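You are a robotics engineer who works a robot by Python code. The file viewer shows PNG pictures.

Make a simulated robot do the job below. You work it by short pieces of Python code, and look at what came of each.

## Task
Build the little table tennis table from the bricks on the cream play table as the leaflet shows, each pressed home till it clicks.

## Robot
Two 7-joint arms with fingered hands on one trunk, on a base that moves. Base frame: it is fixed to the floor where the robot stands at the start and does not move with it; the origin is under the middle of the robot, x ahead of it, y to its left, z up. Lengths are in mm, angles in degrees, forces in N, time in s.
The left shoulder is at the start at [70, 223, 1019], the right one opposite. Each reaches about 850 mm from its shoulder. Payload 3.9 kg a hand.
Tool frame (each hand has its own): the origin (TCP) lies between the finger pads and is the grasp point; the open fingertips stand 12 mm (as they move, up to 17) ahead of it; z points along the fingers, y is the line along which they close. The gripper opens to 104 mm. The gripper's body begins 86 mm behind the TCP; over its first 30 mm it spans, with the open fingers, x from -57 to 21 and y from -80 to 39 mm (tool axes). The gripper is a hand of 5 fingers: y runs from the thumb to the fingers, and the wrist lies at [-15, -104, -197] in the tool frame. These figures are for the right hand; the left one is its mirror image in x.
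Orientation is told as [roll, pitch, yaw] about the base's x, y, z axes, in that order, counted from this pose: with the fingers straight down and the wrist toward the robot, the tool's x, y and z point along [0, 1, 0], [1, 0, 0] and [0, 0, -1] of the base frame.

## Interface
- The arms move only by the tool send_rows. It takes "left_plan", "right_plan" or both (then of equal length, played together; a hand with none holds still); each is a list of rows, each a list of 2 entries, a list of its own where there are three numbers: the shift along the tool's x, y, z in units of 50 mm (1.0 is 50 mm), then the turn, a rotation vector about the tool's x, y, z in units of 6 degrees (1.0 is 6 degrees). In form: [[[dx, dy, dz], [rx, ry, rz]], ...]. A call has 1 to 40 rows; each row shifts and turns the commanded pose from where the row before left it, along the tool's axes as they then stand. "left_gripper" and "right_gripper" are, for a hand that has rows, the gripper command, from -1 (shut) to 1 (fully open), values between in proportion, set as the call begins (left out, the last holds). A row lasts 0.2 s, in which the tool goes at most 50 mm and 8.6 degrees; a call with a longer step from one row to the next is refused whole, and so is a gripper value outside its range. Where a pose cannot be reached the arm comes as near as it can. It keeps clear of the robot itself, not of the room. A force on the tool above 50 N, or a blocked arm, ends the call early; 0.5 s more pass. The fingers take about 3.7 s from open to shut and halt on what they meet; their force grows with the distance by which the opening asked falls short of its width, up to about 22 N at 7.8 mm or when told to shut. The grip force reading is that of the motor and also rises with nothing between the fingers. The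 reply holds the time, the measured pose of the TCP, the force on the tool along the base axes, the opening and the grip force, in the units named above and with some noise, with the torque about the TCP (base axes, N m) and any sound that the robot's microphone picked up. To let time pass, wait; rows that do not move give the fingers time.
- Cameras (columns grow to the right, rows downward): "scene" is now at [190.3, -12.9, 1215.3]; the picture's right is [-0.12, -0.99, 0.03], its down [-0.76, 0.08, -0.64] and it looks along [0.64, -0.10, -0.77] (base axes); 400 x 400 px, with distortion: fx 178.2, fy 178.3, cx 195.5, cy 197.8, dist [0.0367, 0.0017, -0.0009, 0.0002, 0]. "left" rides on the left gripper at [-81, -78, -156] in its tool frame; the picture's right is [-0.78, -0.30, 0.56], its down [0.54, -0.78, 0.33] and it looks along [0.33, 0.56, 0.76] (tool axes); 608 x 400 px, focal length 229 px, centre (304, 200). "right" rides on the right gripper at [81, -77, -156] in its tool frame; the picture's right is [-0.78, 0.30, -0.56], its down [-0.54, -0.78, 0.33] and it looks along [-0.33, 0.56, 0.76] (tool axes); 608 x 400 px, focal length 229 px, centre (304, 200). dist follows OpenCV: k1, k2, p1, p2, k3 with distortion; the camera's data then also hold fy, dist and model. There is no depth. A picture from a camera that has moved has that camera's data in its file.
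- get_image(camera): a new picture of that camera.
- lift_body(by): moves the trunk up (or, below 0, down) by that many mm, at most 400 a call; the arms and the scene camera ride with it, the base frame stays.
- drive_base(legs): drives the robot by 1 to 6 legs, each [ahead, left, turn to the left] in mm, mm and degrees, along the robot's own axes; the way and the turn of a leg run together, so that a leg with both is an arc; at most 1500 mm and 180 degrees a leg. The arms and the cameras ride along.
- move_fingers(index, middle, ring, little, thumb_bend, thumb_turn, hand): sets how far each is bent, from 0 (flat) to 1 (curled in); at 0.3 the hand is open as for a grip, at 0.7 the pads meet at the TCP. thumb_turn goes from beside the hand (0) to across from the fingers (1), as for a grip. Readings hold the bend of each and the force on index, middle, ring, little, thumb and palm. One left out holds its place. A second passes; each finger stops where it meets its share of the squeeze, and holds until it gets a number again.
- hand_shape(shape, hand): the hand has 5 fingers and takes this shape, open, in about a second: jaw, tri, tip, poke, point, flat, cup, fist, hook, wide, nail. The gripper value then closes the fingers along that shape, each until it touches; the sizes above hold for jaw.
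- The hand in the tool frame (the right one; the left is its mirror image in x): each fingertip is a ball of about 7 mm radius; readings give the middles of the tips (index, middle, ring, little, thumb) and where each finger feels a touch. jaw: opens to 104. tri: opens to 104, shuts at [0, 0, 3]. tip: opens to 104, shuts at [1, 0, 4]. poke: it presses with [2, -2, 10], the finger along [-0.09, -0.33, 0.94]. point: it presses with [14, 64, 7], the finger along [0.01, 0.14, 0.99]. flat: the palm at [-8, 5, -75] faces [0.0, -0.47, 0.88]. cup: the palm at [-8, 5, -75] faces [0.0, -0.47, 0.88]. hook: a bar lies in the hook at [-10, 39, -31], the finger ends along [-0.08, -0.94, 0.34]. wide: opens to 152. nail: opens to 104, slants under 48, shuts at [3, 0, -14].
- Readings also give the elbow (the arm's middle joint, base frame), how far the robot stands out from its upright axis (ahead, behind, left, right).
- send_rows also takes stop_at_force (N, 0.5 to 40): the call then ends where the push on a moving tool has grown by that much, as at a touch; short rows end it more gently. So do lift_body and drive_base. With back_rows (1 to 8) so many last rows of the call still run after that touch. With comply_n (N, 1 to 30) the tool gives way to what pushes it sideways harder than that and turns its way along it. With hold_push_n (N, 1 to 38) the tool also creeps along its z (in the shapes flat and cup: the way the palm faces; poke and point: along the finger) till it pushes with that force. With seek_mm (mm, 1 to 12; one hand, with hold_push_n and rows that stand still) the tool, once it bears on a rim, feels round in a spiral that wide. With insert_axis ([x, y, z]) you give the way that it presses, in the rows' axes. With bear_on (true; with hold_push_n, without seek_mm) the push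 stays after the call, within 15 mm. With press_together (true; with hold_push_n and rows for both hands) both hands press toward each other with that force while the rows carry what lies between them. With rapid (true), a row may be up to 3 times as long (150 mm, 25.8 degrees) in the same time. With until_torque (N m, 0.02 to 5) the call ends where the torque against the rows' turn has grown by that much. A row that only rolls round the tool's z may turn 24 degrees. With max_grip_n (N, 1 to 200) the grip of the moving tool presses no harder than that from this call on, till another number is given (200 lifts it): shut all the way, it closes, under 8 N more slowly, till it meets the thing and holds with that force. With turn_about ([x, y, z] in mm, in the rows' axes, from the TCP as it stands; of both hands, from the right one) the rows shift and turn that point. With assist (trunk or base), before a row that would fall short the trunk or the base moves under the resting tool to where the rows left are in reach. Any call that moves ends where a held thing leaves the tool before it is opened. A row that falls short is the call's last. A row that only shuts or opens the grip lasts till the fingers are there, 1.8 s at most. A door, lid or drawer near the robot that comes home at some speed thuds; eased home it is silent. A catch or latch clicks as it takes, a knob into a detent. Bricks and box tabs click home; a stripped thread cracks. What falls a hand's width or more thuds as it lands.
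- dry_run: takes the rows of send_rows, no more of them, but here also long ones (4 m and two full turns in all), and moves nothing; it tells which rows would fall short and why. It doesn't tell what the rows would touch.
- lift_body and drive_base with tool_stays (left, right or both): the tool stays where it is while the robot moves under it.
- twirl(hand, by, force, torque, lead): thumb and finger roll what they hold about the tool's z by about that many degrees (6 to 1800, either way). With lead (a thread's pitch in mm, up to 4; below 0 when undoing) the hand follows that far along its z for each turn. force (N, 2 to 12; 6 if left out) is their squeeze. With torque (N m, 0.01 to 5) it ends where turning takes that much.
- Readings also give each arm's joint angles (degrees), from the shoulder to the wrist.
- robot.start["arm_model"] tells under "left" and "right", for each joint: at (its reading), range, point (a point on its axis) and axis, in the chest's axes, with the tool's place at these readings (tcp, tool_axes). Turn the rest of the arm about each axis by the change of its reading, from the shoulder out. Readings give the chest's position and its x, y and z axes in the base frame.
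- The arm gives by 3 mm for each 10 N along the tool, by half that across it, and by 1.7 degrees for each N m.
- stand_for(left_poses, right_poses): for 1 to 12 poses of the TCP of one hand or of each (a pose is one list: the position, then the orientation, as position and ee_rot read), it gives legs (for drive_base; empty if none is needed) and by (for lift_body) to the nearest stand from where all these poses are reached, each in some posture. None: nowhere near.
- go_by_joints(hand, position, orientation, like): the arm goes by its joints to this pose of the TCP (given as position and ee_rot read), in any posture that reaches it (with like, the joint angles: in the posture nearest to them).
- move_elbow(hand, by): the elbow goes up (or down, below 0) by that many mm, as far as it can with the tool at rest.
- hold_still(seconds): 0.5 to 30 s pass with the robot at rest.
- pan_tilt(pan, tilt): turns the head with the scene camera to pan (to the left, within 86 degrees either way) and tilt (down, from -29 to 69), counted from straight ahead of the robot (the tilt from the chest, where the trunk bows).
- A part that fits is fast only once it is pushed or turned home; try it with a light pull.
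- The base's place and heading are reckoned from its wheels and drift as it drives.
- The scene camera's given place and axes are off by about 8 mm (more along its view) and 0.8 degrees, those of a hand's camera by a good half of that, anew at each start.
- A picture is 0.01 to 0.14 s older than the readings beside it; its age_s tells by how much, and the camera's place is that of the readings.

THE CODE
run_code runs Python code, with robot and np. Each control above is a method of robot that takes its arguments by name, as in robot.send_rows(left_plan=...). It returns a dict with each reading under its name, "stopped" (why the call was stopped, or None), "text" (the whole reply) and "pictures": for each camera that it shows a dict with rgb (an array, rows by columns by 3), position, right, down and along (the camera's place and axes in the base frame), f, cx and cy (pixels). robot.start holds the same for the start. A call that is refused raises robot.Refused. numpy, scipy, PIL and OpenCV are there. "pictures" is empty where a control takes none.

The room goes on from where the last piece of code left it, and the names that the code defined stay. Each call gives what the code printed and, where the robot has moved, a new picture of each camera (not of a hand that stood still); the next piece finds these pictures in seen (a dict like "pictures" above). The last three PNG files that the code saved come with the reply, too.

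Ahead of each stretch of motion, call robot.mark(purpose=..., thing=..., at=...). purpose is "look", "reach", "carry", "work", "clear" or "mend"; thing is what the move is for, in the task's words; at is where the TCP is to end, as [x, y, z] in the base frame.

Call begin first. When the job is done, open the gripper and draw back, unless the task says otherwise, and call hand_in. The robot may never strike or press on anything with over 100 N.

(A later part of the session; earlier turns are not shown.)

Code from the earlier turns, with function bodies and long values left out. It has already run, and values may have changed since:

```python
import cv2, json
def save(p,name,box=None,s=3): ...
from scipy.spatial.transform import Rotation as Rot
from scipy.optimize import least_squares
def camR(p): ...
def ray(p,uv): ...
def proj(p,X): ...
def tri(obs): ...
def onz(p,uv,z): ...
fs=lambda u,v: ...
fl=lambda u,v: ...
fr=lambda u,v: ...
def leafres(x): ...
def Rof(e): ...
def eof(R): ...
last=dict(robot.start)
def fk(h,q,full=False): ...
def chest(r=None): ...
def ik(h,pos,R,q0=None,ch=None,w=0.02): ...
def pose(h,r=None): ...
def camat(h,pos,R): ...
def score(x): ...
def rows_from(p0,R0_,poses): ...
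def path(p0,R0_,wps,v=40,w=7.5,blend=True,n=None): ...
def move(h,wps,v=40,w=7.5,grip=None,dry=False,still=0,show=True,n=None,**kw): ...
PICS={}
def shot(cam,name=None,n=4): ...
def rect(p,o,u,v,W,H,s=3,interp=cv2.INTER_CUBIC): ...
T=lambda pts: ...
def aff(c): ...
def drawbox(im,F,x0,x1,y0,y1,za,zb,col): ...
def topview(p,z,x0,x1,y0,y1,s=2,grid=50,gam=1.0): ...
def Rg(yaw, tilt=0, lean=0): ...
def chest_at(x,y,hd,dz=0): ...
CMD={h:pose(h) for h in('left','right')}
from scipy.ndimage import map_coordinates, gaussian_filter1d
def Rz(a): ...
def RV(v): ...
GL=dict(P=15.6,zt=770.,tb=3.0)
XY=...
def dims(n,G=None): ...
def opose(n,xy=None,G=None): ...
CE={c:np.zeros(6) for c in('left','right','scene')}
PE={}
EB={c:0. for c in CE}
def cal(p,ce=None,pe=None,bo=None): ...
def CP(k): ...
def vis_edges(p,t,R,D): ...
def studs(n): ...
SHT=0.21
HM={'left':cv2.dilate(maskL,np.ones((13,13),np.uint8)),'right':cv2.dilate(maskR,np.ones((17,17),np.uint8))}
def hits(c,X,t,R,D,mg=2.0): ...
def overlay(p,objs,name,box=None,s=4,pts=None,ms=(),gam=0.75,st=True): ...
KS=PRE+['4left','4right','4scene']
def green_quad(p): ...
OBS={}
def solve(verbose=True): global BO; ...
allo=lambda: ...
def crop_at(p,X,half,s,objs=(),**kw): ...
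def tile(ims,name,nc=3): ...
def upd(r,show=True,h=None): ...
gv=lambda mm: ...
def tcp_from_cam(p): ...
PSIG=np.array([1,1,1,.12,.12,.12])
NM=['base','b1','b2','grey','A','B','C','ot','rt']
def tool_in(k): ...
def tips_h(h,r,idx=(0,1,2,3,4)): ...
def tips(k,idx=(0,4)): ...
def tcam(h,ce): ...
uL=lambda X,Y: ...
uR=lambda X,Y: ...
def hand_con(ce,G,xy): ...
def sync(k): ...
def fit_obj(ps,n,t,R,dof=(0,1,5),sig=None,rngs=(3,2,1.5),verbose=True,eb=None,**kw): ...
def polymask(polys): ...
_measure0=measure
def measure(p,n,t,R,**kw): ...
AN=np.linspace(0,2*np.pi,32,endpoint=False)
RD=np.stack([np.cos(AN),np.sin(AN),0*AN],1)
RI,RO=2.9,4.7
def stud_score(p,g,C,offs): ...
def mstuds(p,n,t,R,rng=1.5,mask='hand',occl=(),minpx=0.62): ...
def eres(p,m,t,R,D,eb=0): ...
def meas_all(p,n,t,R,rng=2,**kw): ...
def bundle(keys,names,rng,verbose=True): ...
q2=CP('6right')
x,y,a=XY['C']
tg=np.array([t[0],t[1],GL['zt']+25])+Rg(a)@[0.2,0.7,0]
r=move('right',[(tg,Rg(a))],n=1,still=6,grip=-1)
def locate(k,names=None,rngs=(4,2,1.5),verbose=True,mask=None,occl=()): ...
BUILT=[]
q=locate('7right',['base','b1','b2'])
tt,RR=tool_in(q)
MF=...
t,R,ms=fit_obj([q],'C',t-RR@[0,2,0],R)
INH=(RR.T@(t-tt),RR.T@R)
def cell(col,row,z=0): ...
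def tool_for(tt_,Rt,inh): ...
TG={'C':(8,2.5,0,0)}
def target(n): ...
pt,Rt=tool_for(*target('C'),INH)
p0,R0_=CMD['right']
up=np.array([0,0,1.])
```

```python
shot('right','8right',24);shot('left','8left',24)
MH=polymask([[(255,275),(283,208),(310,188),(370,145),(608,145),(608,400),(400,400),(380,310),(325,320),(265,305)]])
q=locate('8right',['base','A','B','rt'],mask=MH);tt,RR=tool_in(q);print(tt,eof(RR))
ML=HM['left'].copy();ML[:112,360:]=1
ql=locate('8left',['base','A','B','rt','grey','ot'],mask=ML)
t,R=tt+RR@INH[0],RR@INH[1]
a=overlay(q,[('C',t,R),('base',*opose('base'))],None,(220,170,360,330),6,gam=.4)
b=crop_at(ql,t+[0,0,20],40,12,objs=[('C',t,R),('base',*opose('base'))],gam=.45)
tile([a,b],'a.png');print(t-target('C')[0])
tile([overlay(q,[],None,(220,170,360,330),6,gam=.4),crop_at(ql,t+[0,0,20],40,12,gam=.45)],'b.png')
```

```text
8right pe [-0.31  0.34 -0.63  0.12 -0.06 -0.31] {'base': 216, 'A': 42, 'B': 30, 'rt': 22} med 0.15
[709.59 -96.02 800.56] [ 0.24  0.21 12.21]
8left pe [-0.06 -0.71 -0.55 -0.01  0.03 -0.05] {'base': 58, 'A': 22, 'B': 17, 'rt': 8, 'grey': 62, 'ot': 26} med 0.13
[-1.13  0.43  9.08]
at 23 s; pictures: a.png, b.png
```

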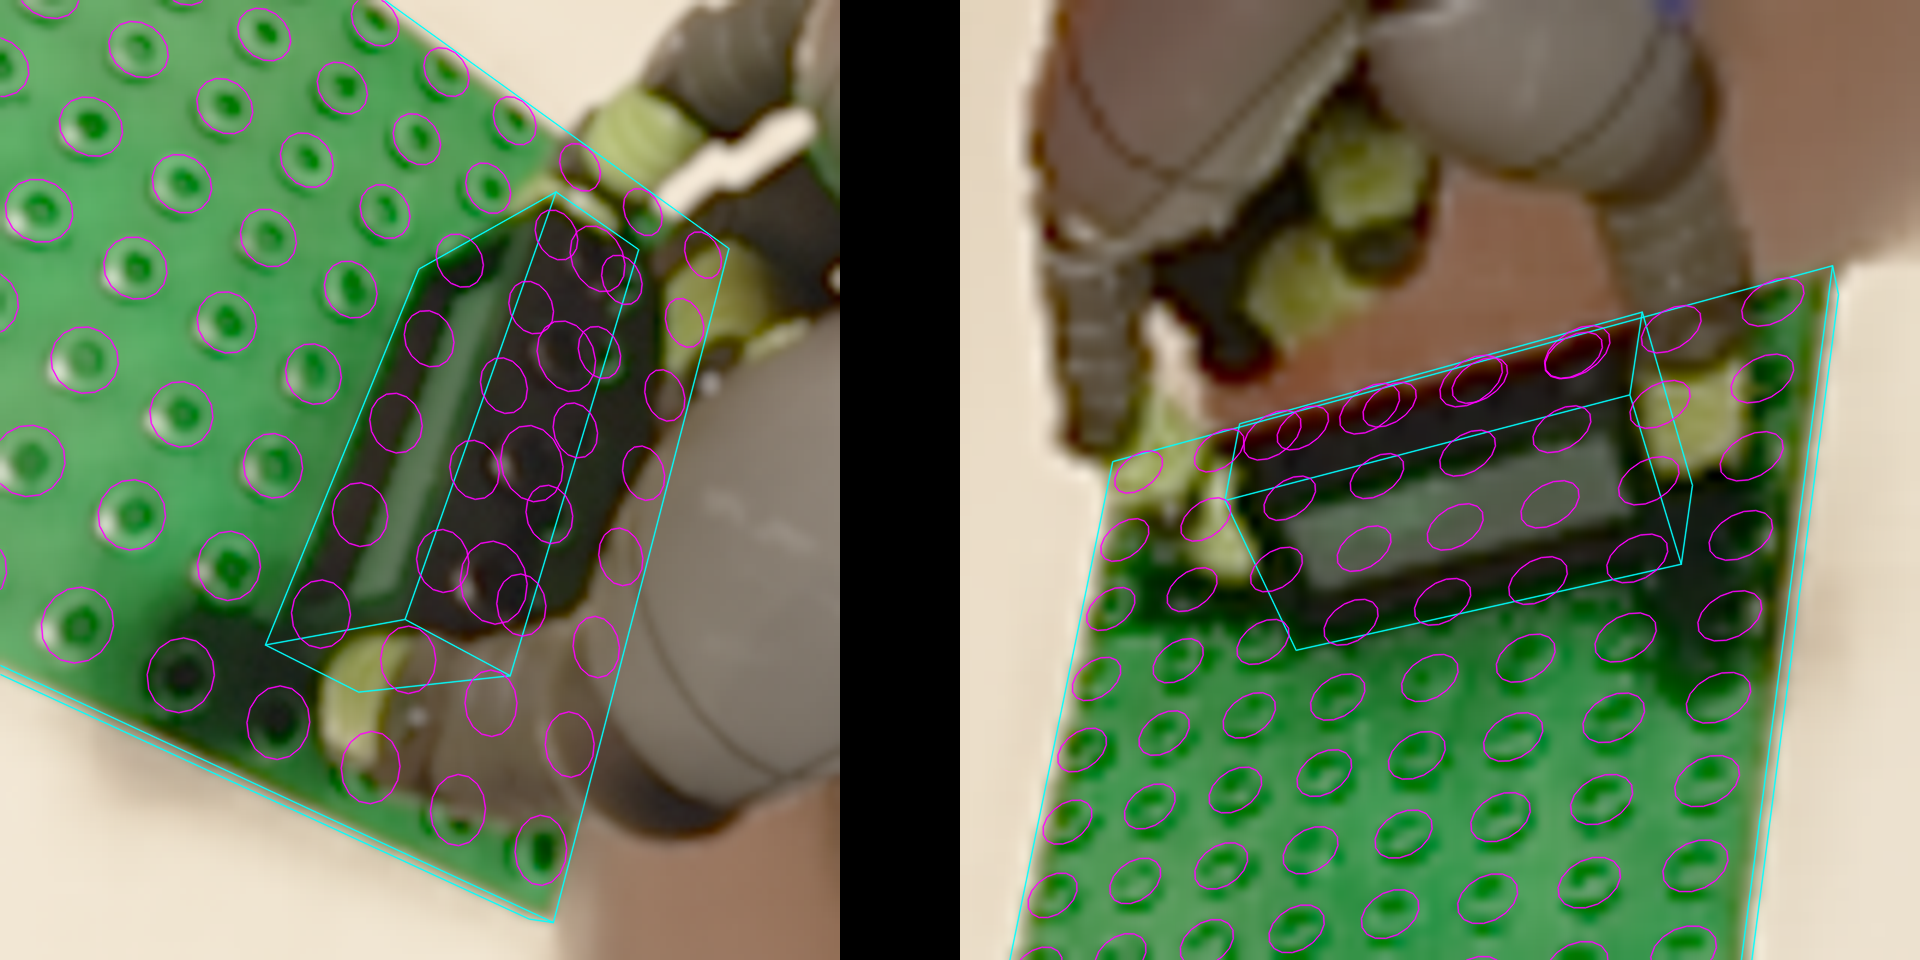

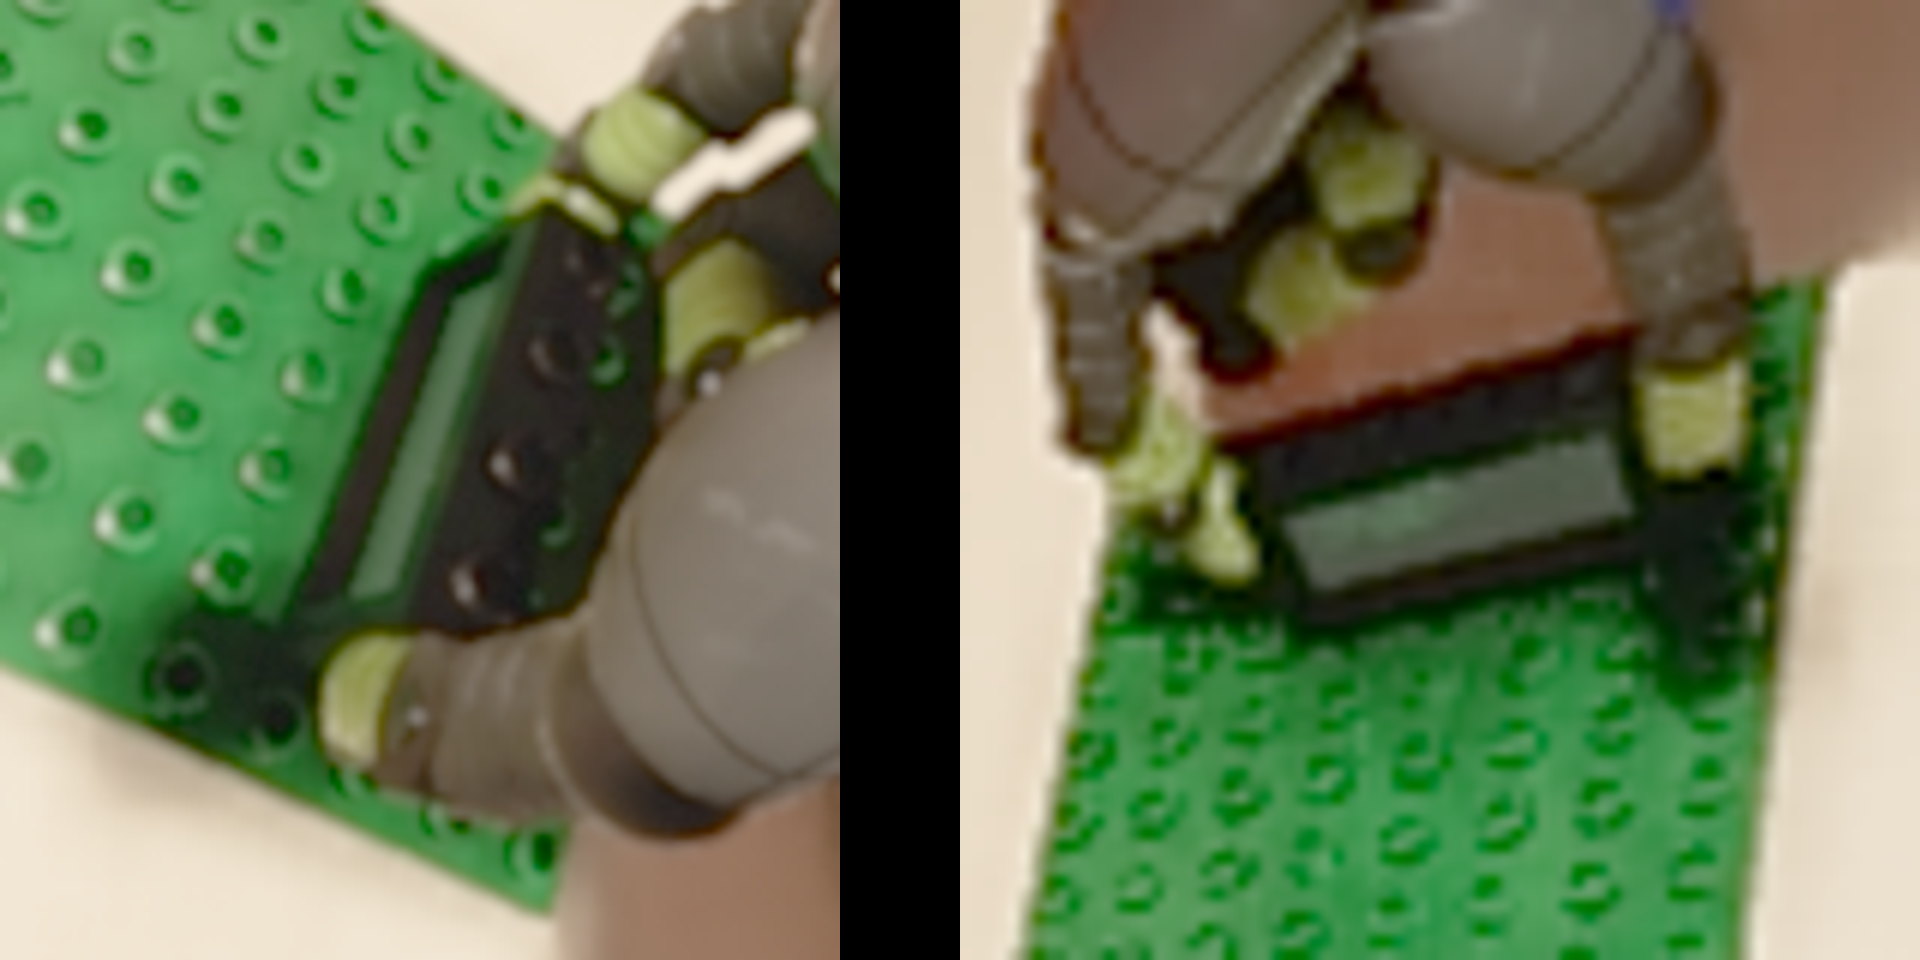

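```python
def measure(p,n,t,R,rng=4,step=2.5,mask='hand',minc=0.12,occl=(),sign=1,ch=None,gamma=2.2):
    D=dims(n);im=p['rgb'];H,W=im.shape[:2];out=[]
    ch=ch or {'base':[1,0,0],'b1':[.6,.4,0],'b2':[.6,.4,0],'rt':[0,1,0],'sl':[0,1,0],'ot':[0,0,1]}.get(n,[.3,.59,.11]);g=((im@np.array(ch,np.float32)+12)/267)**gamma
    cen=proj(p,t+R@[0,0,D[2]/2])[0];cl=R.T@(p['position']-t);S=studs(n)
    if isinstance(mask,str): mask=HM.get(p['cam'])
    for a,b,sil in vis_edges(p,t,R,D):
        if not sil:continue
        if min((t+R@(a*D)-p['position'])@p['along'],(t+R@(b*D)-p['position'])@p['along'])<20:continue
        ua,ub=proj(p,[t+R@(a*D),t+R@(b*D)]);Lp=np.linalg.norm(ub-ua)
        if Lp<4 or Lp>1500:continue
        d=(ub-ua)/Lp;nn=np.array([d[1],-d[0]]);nn*=np.sign(nn@((ua+ub)/2-cen))
        m=min(2.0/Lp,.5)
        for s in np.linspace(m,1-m,max(1,min(40,int((Lp-4)/step)+1))):
            l=a+(b-a)*s;X=t+R@(l*D);u=proj(p,X)[0]
            if not(rng+2<u[0]<W-rng-3 and rng+2<u[1]<H-rng-3):continue
            if mask is not None and mask[int(u[1]),int(u[0])]:continue
            if l[2]==1 and len(S):
                v=cl-l*D;q=l*D+v/v[2]*SHT*GL['P']
                if np.min(np.linalg.norm(S[:,:2]-q[:2],axis=1))<0.3*GL['P']+0.8:continue
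            if any(hits(p['position'],X,*o) for o in occl):continue
            ts=np.arange(-rng-1.5,rng+1.51,.25);pr=map_coordinates(g,[u[1]+ts*nn[1],u[0]+ts*nn[0]],order=1)
            gr=gaussian_filter1d(pr,2.5,order=1)*4
            gr=gr*sign if sign else np.abs(gr)
            i=6+np.argmax(gr[6:-6])
            if gr[i]<minc*pr[i]+0.002 or gr[i]<gr[i-1] or gr[i]<gr[i+1]:continue
            w=np.clip(gr[i-5:i+6]-.4*gr[i],0,None);e=(w*ts[i-5:i+6]).sum()/w.sum()
            out.append(np.r_[l,u+e*nn,nn])
    m=np.array(out).reshape(-1,7)
    if n in('base','b1','b2','grey') and len(m):
        u=m[:,3:5]-1.8*m[:,5:7];c=np.stack([map_coordinates(p['rgb'][...,k],[u[:,1],u[:,0]],order=1) for k in range(3)],1)+3
        bad=c[:,0]/c[:,1]>1.12 if n=='base' else c[:,0]/c[:,2]>(1.7 if n=='grey' else 1.45)
        m=m[~bad]
    return m
for k in KS+['5right']:
    for n in NM:
        m=meas_all(CP(k),n,*opose(n),rng=2)
        if len(m)>3:OBS[k,n]=m
        else:OBS.pop((k,n),None)
for k,ns in[('6right',['base','b1','b2']),('7right',['base','b1','b2']),('8right',['base','A','B','rt']),('8left',['base','A','B','rt','grey','ot'])]:
    for n in ns:OBS[k,n]=meas_all(CP(k),n,*opose(n),rng=2)
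solve()
q=CP('8right');ql=CP('8left');q['mask']=MF;ql['mask']=HM['left']*0
q7=CP('7right');q7['mask']=MF;t7,R7,ms=fit_obj([q7],'C',*opose('C'));tt,RR=tool_in(q7);INH=(RR.T@(t7-tt),RR.T@R7);print(INH[0])
tt,RR=tool_in(q);t,R=tt+RR@INH[0],RR@INH[1]
def err(n,t,R):
    tg,Rg_=target(n);print(n,'off (plate axes)',Rz(XY['base'][2]).T@(t-tg),'rot',np.degrees(Rot.from_matrix(Rg_.T@R).as_rotvec()))
err('C',t,R)
t,R,ms=fit_obj([q,ql],'C',t,R,dof=range(6),sig=[1.5,1.5,.5,3,1,1],rngs=(2,1.5,1.5));err('C',t,R)
tile([overlay(q,[('C',t,R)],None,(220,170,360,330),6,gam=.4,ms=ms[:1]),crop_at(ql,t+[0,0,20],40,12,objs=[('C',t,R)],gam=.45,ms=ms[1:])],'a.png')
```

```text
cost 479 {'P': np.float64(16.0), 'zt': np.float64(760.08), 'tb': np.float64(6.5)} [0.   1.61 0.04] BO [ 0.35 -3.83  0.02] EB [-0.19 -0.2   0.01]
left [-1.04  3.13  6.61  0.32 -0.27 -0.15] [0.9  0.8  1.7  0.09 0.07 0.1 ]
right [ 1.57 -0.08 -1.38 -0.27  0.42 -0.05] [0.91 0.74 1.83 0.08 0.07 0.1 ]
scene [ 3.95 -3.2  11.31 -0.22  0.62  0.06] [1.45 1.49 1.84 0.11 0.13 0.12]
{'0left': 0.11, '0right': 0.13, 'scene1': 0.08, 'l2': 0.11, '3left': 0.09, '3right': 0.07, '3scene': 0.09, '4left': 0.1, '4right': 0.07, '4scene': 0.07, '5right': 0.13, '6right': 0.16, '7right': 0.17, '8right': 0.15, '8left': 0.09}
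C d [ 1.06 -0.88 -0.56] sd [0.13 0.05 0.16] n [61] med 0.24
[-1.    0.32 25.35]
C off (plate axes) [-0.81  0.56  9.08] rot [-0.22  0.27  0.05]
C d [ 1.25 -0.04 -1.    0.96  0.31  0.62] sd [0.38 0.21 0.34 0.6  0.63 0.34] n [29, 24] med 0.12
C off (plate axes) [0.37 0.59 8.08] rot [0.78 0.38 0.67]
at 23 s; pictures: a.png
```

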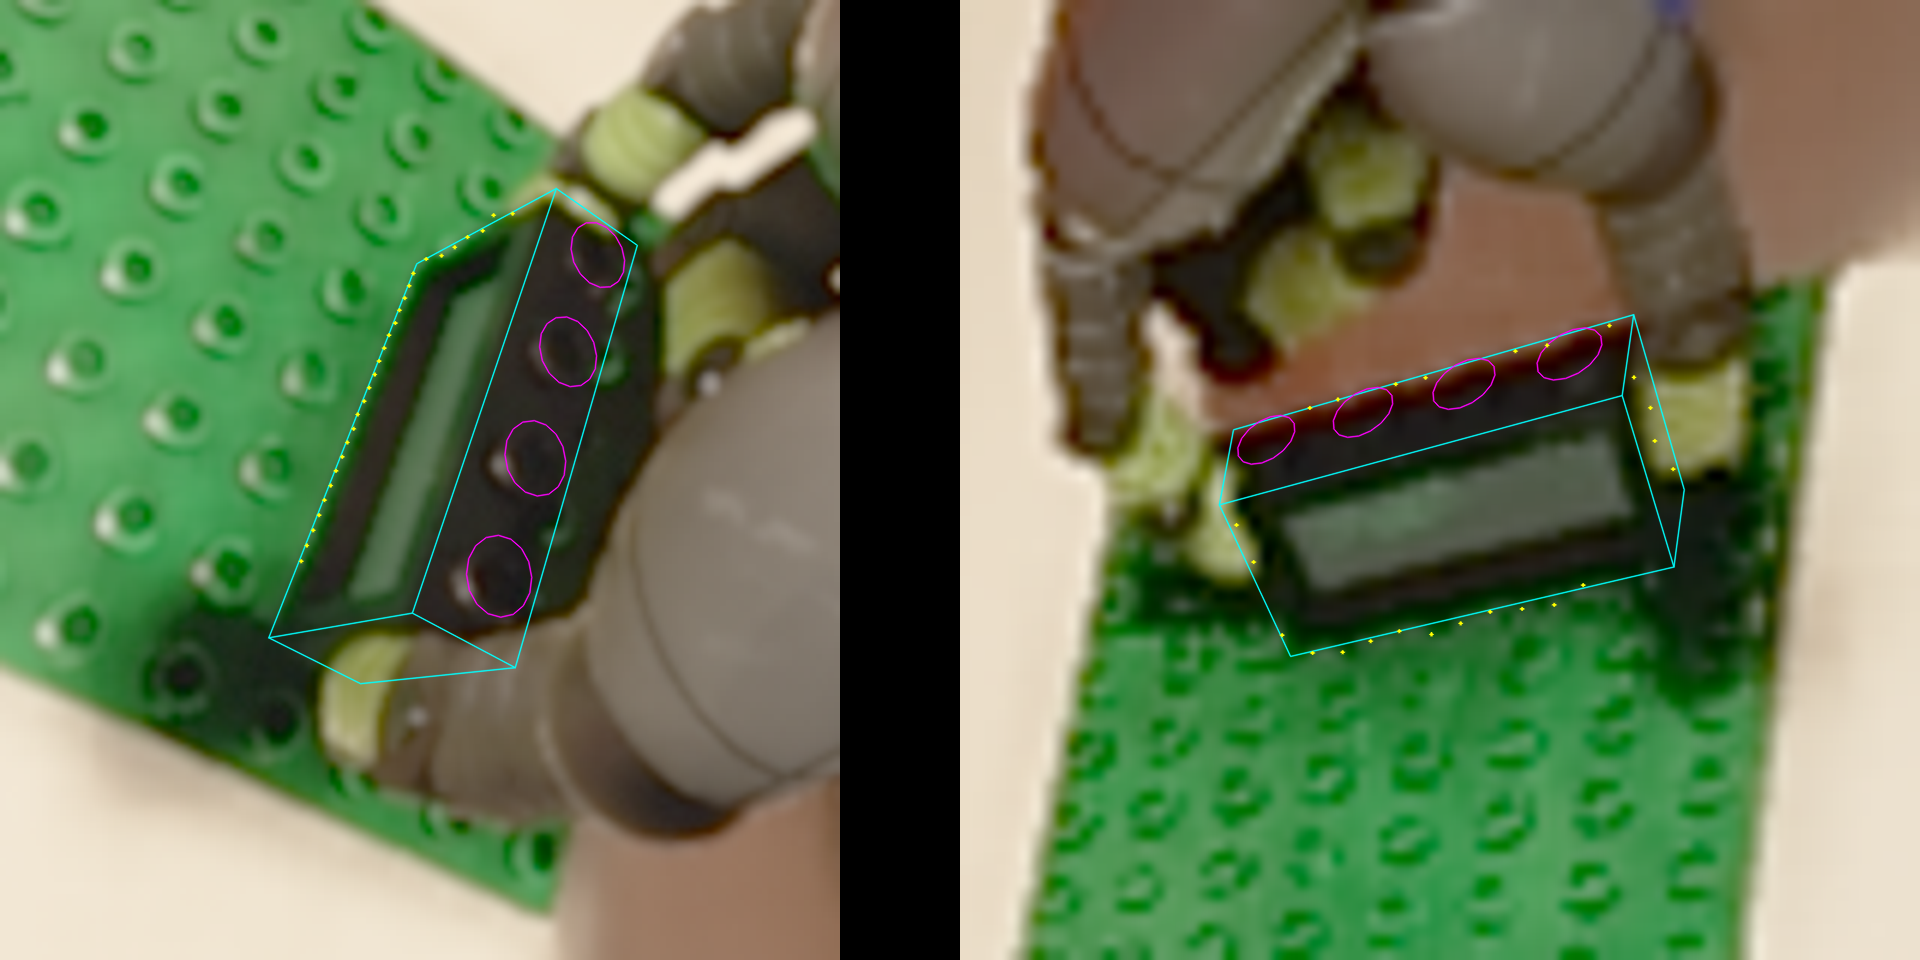

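```python
sync(q);p0,R0_=CMD['right'];PB=lambda v:Rz(XY['base'][2])@np.array(v,float)
r=move('right',[(p0+PB([.3,-.5,-3]),R0_),(p0+PB([.3,-.5,-11]),R0_)],v=2,stop_at_force=3)
shot('right','9right',12);q=locate('9right',['base','A','B','rt'],mask=MH);tt,RR=tool_in(q);t,R=tt+RR@INH[0],RR@INH[1];err('C',t,R)
overlay(q,[('C',t,R)],'a.png',(220,170,360,330),5,gam=.4)
```

```text
sync right [-0.81  0.66 -4.57] [-0.27  0.29  0.09]
right t 25.5 pos [712.5, -96.9, 795.9] rot [0.1, 0.3, 12.4] F [0.2, 0.5, -0.9] T [0.0, 0.03, 0.03] gap 55.7 gf 21.6 ff [21.8, 0.1, 0.0, 0.1, 21.7, 0.0]
  STOP: stopped in row 7 (right hand): the force on the tool changed by as much as was asked; the commanded pose now lies on the row's line, as far along as the tool got {'right_touch': [[0.1, 29.6, 3.7], None, None, None, [1.1, -33.4, 2.4]], 'stopped in row 7 (right hand)': "the force on the tool changed by as much as was asked; the commanded pose now lies on the row's line, as far along as the tool got"}
9right pe [-1.65 -2.12 -0.11  0.11 -0.09 -0.04] {'base': 216, 'A': 45, 'B': 28, 'rt': 22} med 0.25
C off (plate axes) [ 0.62 -1.02  2.99] rot [-0.2   0.25  0.28]
at 26 s; pictures: scene, right, a.png
```

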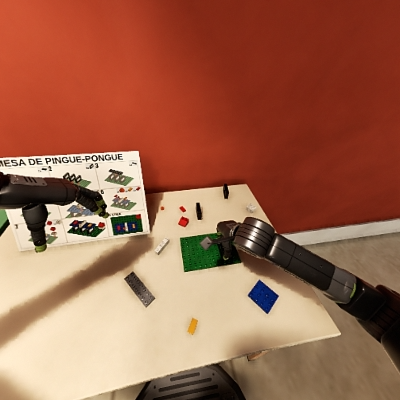

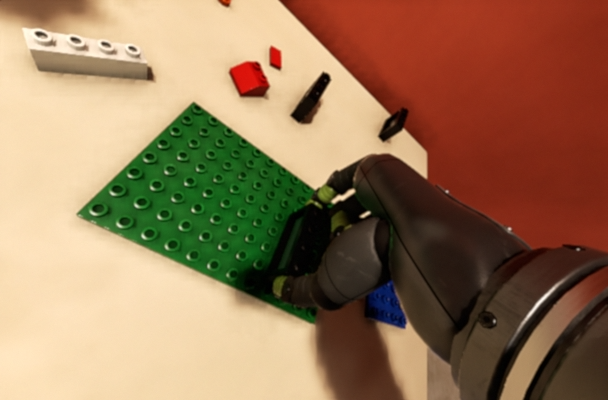

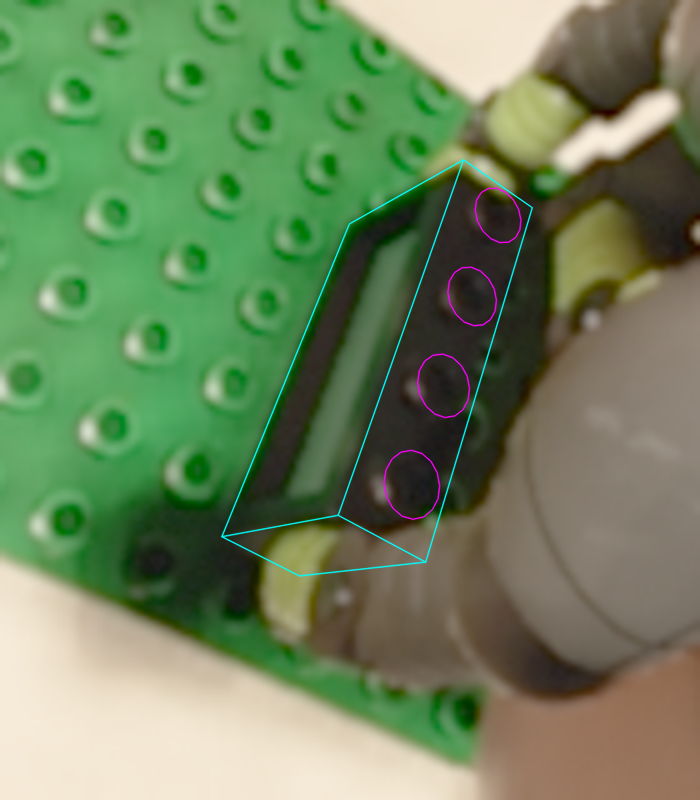

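```python
q=locate('9right',['base'],mask=MH);tt,RR=tool_in(q);err('C',tt+RR@INH[0],RR@INH[1])
for n in('A','B','rt'):fit_obj([q],n,*opose(n))
Z=[[0,0,0],[0,0,0]]
robot.mark(purpose='work',thing='black window frame',at=pt.tolist())
r=upd(robot.send_rows(right_plan=[Z]*5,hold_push_n=18,seek_mm=2.5),h='right');CMD['right']=pose('right')
shot('right','10right',12);q=locate('10right',['base'],mask=MH);tt,RR=tool_in(q);t,R=tt+RR@INH[0],RR@INH[1];err('C',t,R)
shot('left','10left',12);ql=locate('10left',['base','A','B','rt','grey','ot'],mask=ML)
tile([overlay(q,[('C',*target('C'))],None,(220,170,360,330),6,gam=.4),crop_at(ql,t+[0,0,20],40,12,objs=[('C',*target('C'))],gam=.45)],'a.png')
```

```text
9right pe [-1.35 -1.63  0.24  0.09  0.04 -0.39] {'base': 216} med 0.15
C off (plate axes) [ 0.09 -1.06  3.15] rot [-0.19  0.38 -0.07]
A d [-0.37 -1.71 -0.25] sd [0.27 0.08 0.17] n [43] med 0.16
B d [-2.47 -1.8  -0.76] sd [0.52 0.15 0.27] n [29] med 0.1
rt d [-0.52 -1.96 -0.93] sd [0.2  0.16 0.72] n [22] med 0.08
right t 35.7 pos [712.6, -99.4, 791.7] rot [0.5, 0.1, 11.9] F [-0.7, -0.3, 2.0] T [-0.03, -0.07, -0.1] gap 53.8 gf 22.0 ff [21.0, 0.1, 0.1, 0.1, 21.3, 0.0]
  STOP: stopped in row 5 (right hand): it sank and bears again, or is held from two sides; the commanded pose is now the measured one {'left_mean force': [-0.04, -0.03, 0.05], 'right_mean force': [-0.39, 0.22, 5.78], 'right_touch': [[2.0, 29.9, 3.7], None, None, None, [-0.9, -34.2, 3.0]], 'the right tool went since the first touch': [-1.4, -0.4, -3.0], 'heard': 'click', 'stopped in row 5 (right hand)': 'it sank and bears again, or is held from two sides; the commanded pose is now the measured one'}
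10right pe [ 1.08 -0.31  1.13  0.02 -0.05 -0.14] {'base': 48} med 0.46
C off (plate axes) [ 1.67 -1.07 -0.77] rot [-0.04 -0.07 -0.42]
10left pe [-0.08 -0.58 -0.48 -0.02 -0.01 -0.01] {'base': 32, 'A': 22, 'B': 17, 'rt': 8, 'grey': 68, 'ot': 26} med 0.13
at 36 s; pictures: scene, right, a.png
```

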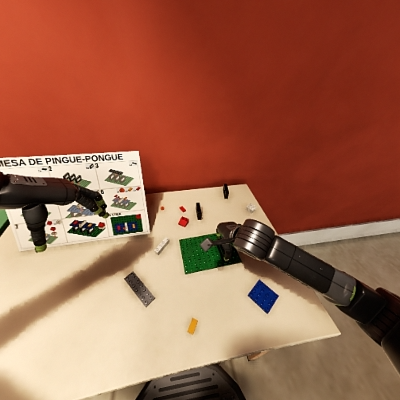

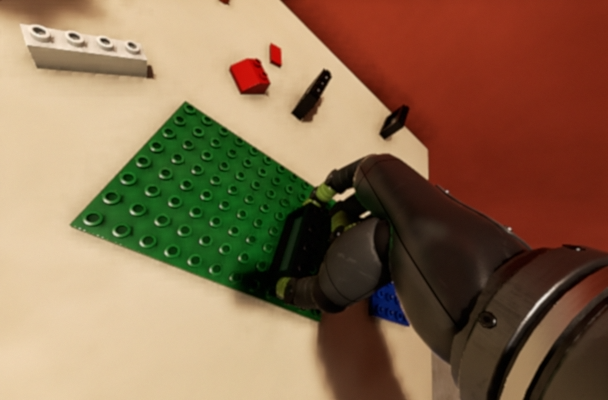

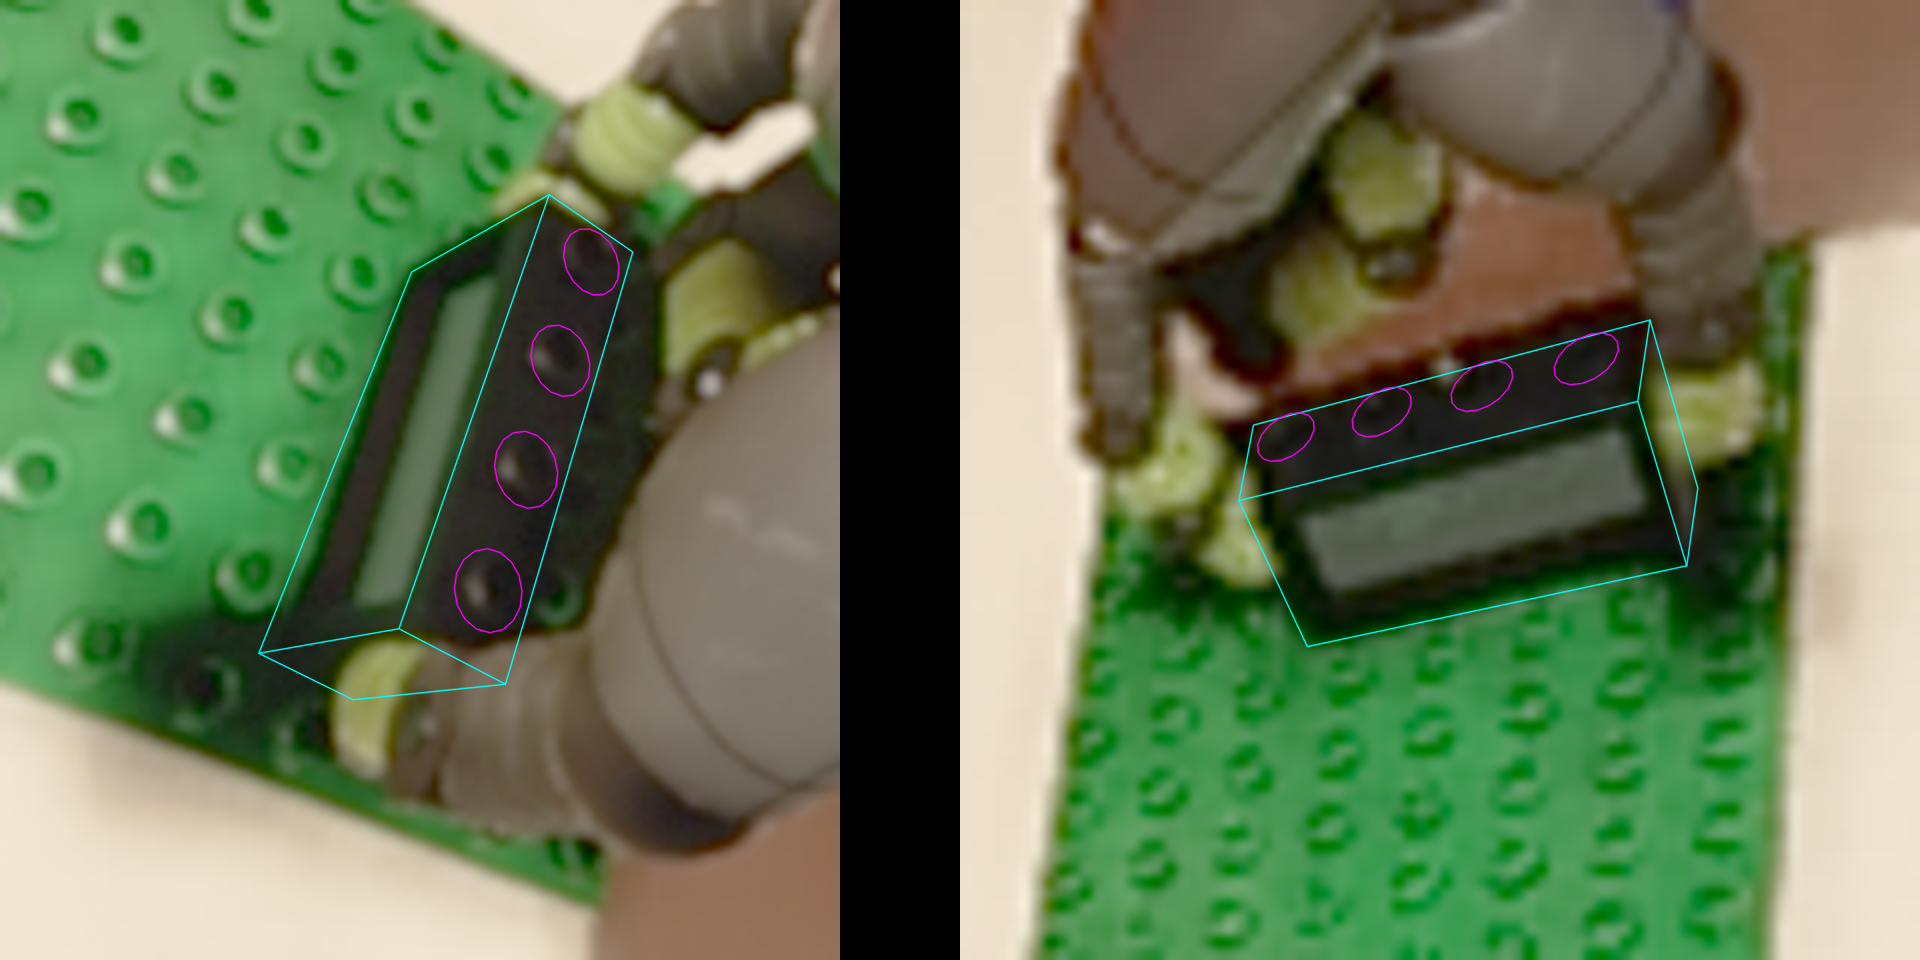

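```python
def yaw_of(R):return float(np.degrees(np.arctan2(R[1,0],R[0,0])))
_op0=opose
TG.update(A=(5,2.5,0,0),B=(2,2.5,0,0),grey=(5,2.5,38.4,90),b1=(7.5,2.5,44.8,0),b2=(2.5,2.5,44.8,0),w4=(5,2.5,44.8,0),rt=(2,2.5,51.2,0),ot=(8,2.5,51.2,0),ball=(4,2,51.2,0),w2=(10.5,6.5,0,0),sl=(10.5,6.5,19.2,0))
def rel_pose(n,bxy):
    c,r_,z,a=TG[n];return np.array([bxy[0],bxy[1],GL['zt']])+Rz(bxy[2])@np.array([(r_+.5-4)*16,-(c+.5-6)*16,6.4+z]),Rz(bxy[2]+a)
def opose(n,xy=None,G=None):
    if n in BUILT and xy is None:return rel_pose(n,XY['base'])
    return _op0(n,xy,G)
XY0={n:np.array(v) for n,v in XY.items()}
def scene_fit(spec,rngs=(4,2,1.5),bsig=(3,3,2),verbose=True,occl=(),use_built=()):
    "spec: {picture: [loose parts that stand still]}; fits each picture's pose and the base plate's"
    ks=list(spec);x=np.r_[XY['base'],np.concatenate([PE.get(k,np.zeros(6)) for k in ks])];b0=np.array(XY['base'])
    def op(n,x):return _op0('base',x[:3]) if n=='base' else rel_pose(n,x[:3]) if n in BUILT else opose(n)
    for rg in rngs:
        ms={}
        for i,k in enumerate(ks):
            q=cal(PICS[k],pe=x[3+6*i:9+6*i])
            for n in spec[k]:
                top=op(n,x)[0][2]+dims(n)[2]
                oc=list(occl)+[(*op(b,x),dims(b)) for b in BUILT if b!=n and op(b,x)[0][2]+dims(b)[2]>top+1]
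                m=meas_all(q,n,*op(n,x),rng=rg,occl=oc)
                if n in BUILT:m=m[m[:,5:7].max(1)>1.00005]
                elif rg>5:m=m[m[:,5:7].max(1)<1.00005]
                if len(m):ms[i,n]=m
        def res(x):
            qs=[cal(PICS[k],pe=x[3+6*i:9+6*i]) for i,k in enumerate(ks)];s=.3*max(1,rg/2)
            e=np.concatenate([eres(qs[i],m,*op(n,x),dims(n),EB[qs[i]['cam']]) for (i,n),m in ms.items()])/s
            return np.r_[np.sign(e)*np.sqrt(2*np.log1p(e*e/2))*.7,(x[:3]-b0)/bsig,x[3:]/np.tile(PSIG,len(ks))]
        o=least_squares(res,x,x_scale='jac');x=o.x
    XY['base']=x[:3]
    for i,k in enumerate(ks):PE[k]=x[3+6*i:9+6*i]
    if verbose:print('base',x[:3],'moved',x[:3]-b0,{k:PE[k].round(2).tolist() for k in ks},{ks[i]+':'+n:len(m) for (i,n),m in ms.items()},'med',round(float(np.median(np.abs(o.fun))*.3/.7),2))
    return [CP(k) for k in ks]
PE.pop('10right')
q,ql=scene_fit({'10right':['base','A','B','rt'],'10left':['base','A','B','rt','grey','ot']},rngs=(10,6,3,2,1.5),bsig=(10,10,10))
tile([overlay(q,[('C',*target('C')),('base',*opose('base'))],None,(60,90,360,330),3.5,gam=.45),crop_at(ql,t+[0,0,20],60,7,objs=[('C',*target('C')),('base',*opose('base'))],gam=.45)],'a.png')
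```

```text
base [715.52 -53.71  14.75] moved [-3.    0.96  2.85] {'10right': [-1.09, -0.38, 1.21, 0.1, 0.04, 0.03], '10left': [0.04, -0.7, -0.64, -0.01, 0.01, -0.02]} {'10right:base': 212, '10right:A': 45, '10right:B': 29, '10right:rt': 22, '10left:base': 58, '10left:A': 22, '10left:B': 17, '10left:rt': 8, '10left:grey': 67, '10left:ot': 26} med 0.13
at 36 s; pictures: none, as the robot has not moved
```

View /workdir/runs/start0/a.png

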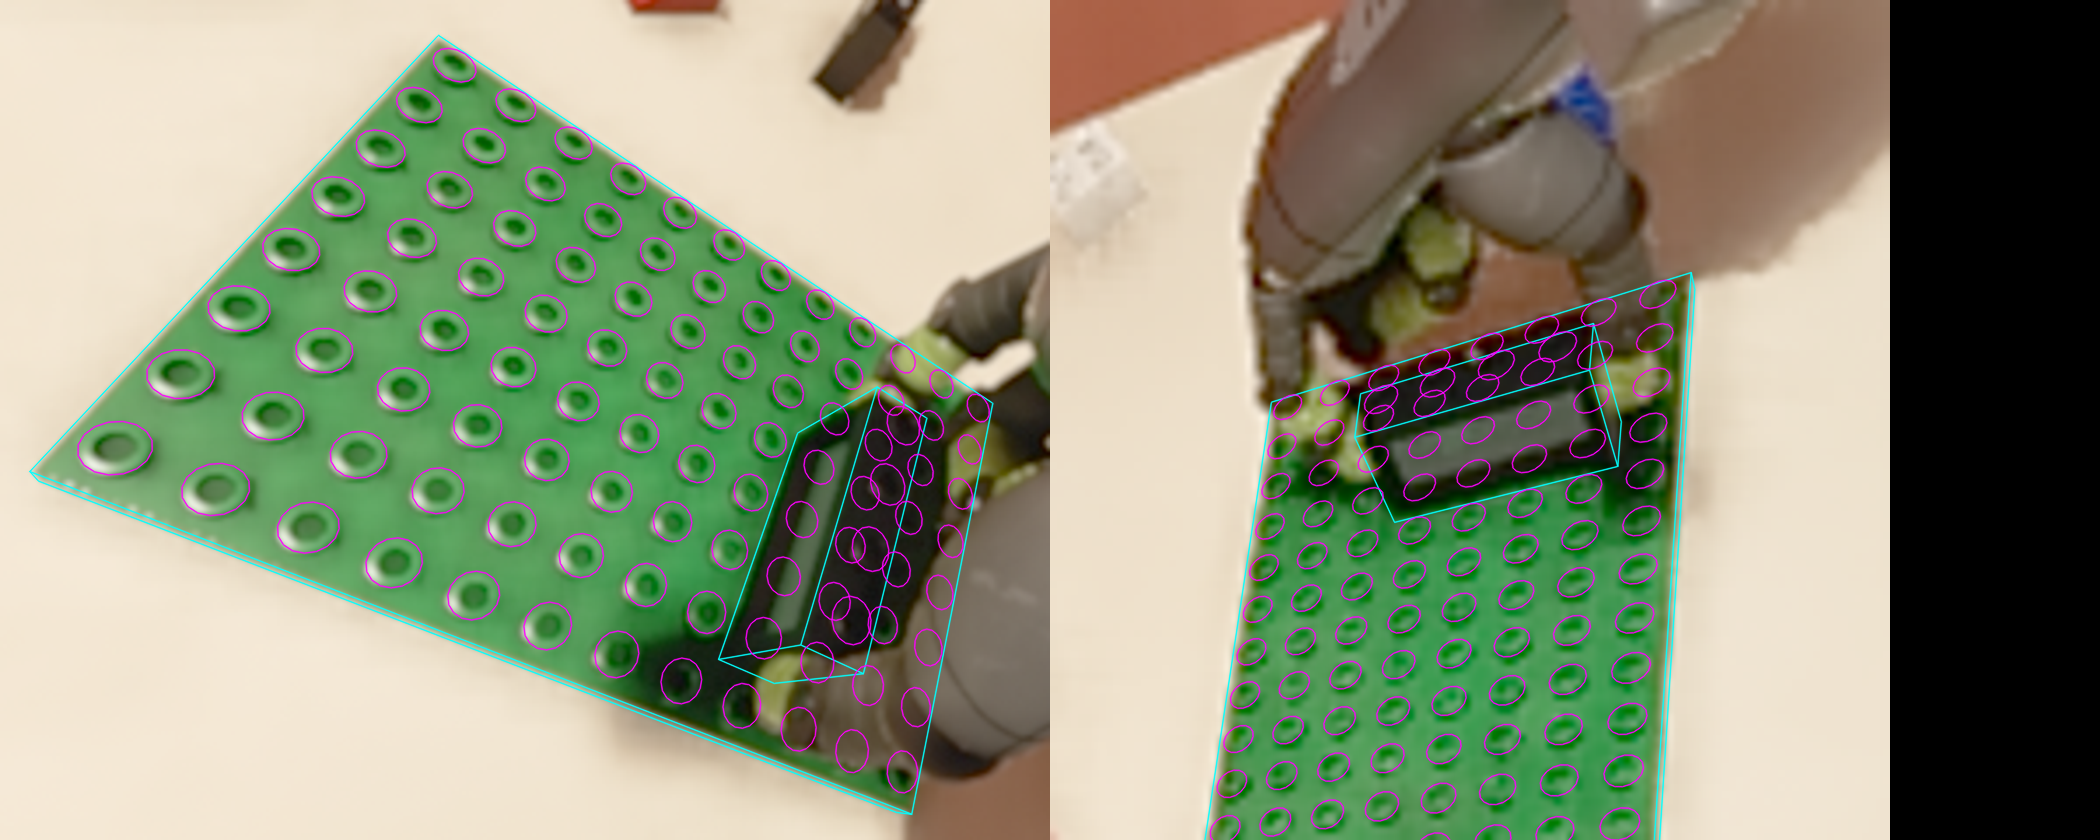

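```python
BUILT.append('C');sync(q)
def release(h,mm,thing,n=3):
    robot.mark(purpose='clear',thing=thing,at=(CMD[h][0]+[0,0,45]).tolist())
    upd(robot.send_rows(**{h+'_plan':[Z]*n,h+'_gripper':gv(mm)}),h=h)
release('right',82,'black window frame')
p0,R0_=CMD['right'];x,y,a=XY['A'];g0=np.array([x,y,GL['zt']+25])
assert last['right_finger_gap']>70
robot.mark(purpose='reach',thing='black window frame',at=g0.tolist())
move('right',[(p0+55*up,R0_),(g0+60*up,Rg(a)),(g0+12*up,Rg(a))],v=28)
for c in('right','left'): shot(c,'11'+c,12)
def handmask(p,extra=None):
    "hand outline for the tip shape, from the fingertip readings"
    h=p['cam'];c=tcam(h,CE[h]);f=np.array(p['read'][h+'_fingertips']);ui,ut=proj(c,f[[0,4]])
    mx=(lambda u:(607-u[0],u[1])) if h=='left' else (lambda u:tuple(u))
    ui,ut=np.array(mx(ui)),np.array(mx(ut))
    m=polymask([[(325,168),(365,145),(400,145),(520,215),(608,235),(608,400),(450,400),(395,300),(370,300),(320,322),(308,280),(320,225)]])
    cv2.line(m,tuple(np.int32(ui)),(345,180),1,24);cv2.line(m,tuple(np.int32(ut)),(320,290),1,34)
    if extra is not None:
        for n,t,R in extra:
            D=dims(n)+[3,3,3];uv=proj(c,t+np.array([[a*D[0]/2,b*D[1]/2,z*D[2]] for a in(-1,1) for b in(-1,1) for z in(0,1)])@R.T)
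            cv2.fillConvexPoly(m,cv2.convexHull(np.int32([mx(u) for u in uv])),1)
    return m[:,::-1].copy() if h=='left' else m
PICS['11right']['mask']=handmask(PICS['11right'])
q=locate('11right',['A','B','rt']);tt,RR=tool_in(q);print(tt,RR.T@(opose('A')[0]-tt))
overlay(q,allo(),'a.png',(100,60,400,340),4,pts=tips(q),gam=.5)
```

```text
sync right [-2.4   2.74 -0.79] [-0.01 -0.14  0.09]
right t 38.0 pos [712.5, -99.5, 791.6] rot [0.4, 0.0, 12.2] F [-0.5, -1.3, -0.4] T [0.0, 0.03, 0.02] gap 81.4 gf 0.1 ff [0.0, 0.1, 0.0, 0.0, 0.1, 0.0]
  STOP: None {'left_mean force': [0.01, 0.02, 0.0], 'right_mean force': [-0.07, -0.05, 0.57]}
right t 40.8 pos [889.9, -14.4, 795.6] rot [-0.2, -0.2, 9.4] F [-1.2, -0.2, 0.4] T [0.03, 0.01, -0.01] gap 81.4 gf 0.2 ff [0.0, 0.1, 0.0, 0.1, 0.1, 0.1]
11right pe [-0.68  0.04 -0.2  -0.01  0.06  0.06] {'A': 70, 'B': 0, 'rt': 36} med 0.08
[888.28 -12.38 794.99] [-0.35 -1.88 34.91]
at 41 s; pictures: scene, right, a.png
```

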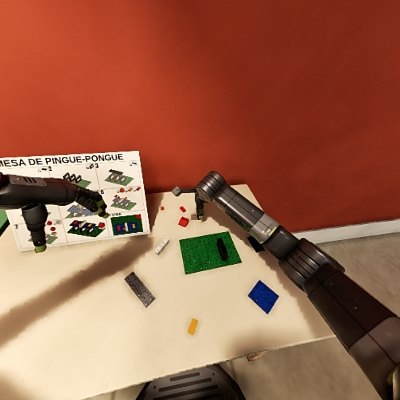

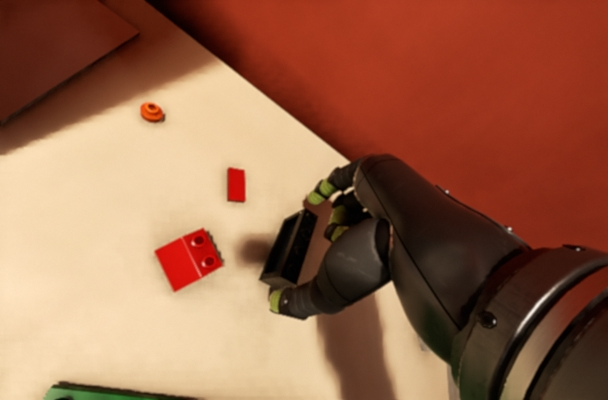

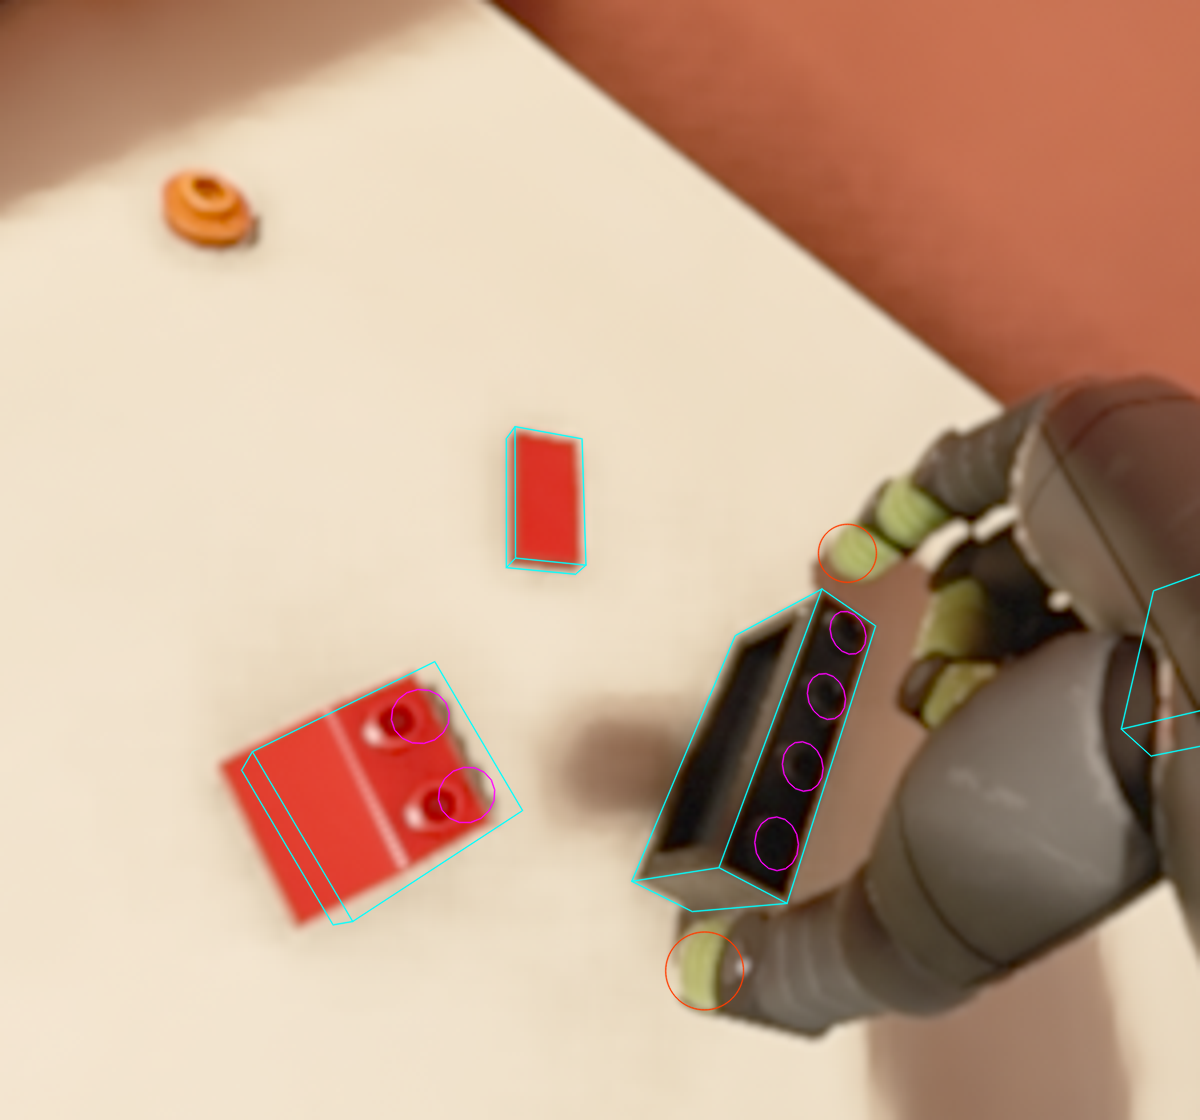

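```python
sync(q);t,R=opose('A');Rt=Rg(XY['A'][2]);g0=t-Rt@[-1.0,0.3,25]
move('right',[(g0,Rt)],n=2,still=5,grip=-1);print(last['right_fingertips'])
for c in('right','left'): shot(c,'12'+c,12)
PICS['12right']['mask']=handmask(PICS['12right'])
ML2=HM['left'].copy();ML2[:150,:345]=1
ql,=scene_fit({'12left':['base','grey','ot']})
q=locate('12right',['rt']);tt,RR=tool_in(q);q['mask']=MF
t,R,ms=fit_obj([q],'A',t,R);INH=(RR.T@(t-tt),RR.T@R);print(INH[0],yaw_of(R)-eof(RR)[2])
fit_obj([q],'A',t,R,dof=(0,1,3,5));
tile([overlay(q,[('A',t,R)],None,(220,170,360,330),5,gam=.5,ms=ms),overlay(ql,allo(),None,(280,20,460,180),5,gam=.5)],'a.png')
```

```text
sync right [ 1.73  0.76 -2.09] [-0.18 -0.11  0.38]
right t 42.7 pos [885.8, -15.6, 786.7] rot [0.4, 0.2, 8.9] F [0.4, 0.8, -0.5] T [0.02, 0.02, 0.0] gap 55.1 gf 22.4 ff [20.2, 0.1, 0.0, 0.0, 20.3, 0.0]
  STOP: None {'left_mean force': [0.14, 0.06, 0.1], 'right_mean force': [0.0, -0.19, -0.1], 'right_touch': [[0.6, 33.8, 3.9], None, None, None, [-0.5, -30.3, 2.7]]}
[[0.5, 36.1, 3.7], [-9.0, -4.1, -55.7], [-25.1, -6.9, -61.5], [-36.1, -7.9, -68.3], [-1.1, -35.2, 3.6]]
base [715.24 -54.28  14.69] moved [-0.28 -0.57 -0.06] {'12left': [0.26, -0.92, -0.55, -0.05, -0.03, -0.05]} {'12left:base': 98, '12left:grey': 65, '12left:ot': 26} med 0.09
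12right pe [-1.17  1.16 -0.09  0.06  0.05  0.01] {'rt': 36} med 0.13
A d [2.1  0.14 1.25] sd [0.11 0.04 0.14] n [59] med 0.08
[-0.66  4.2  25.63] 1.321066049151268
A d [ 0.02  0.02 -0.3   0.01] sd [0.11 0.04 0.16 0.13] n [59] med 0.08
at 43 s; pictures: scene, right, a.png
```

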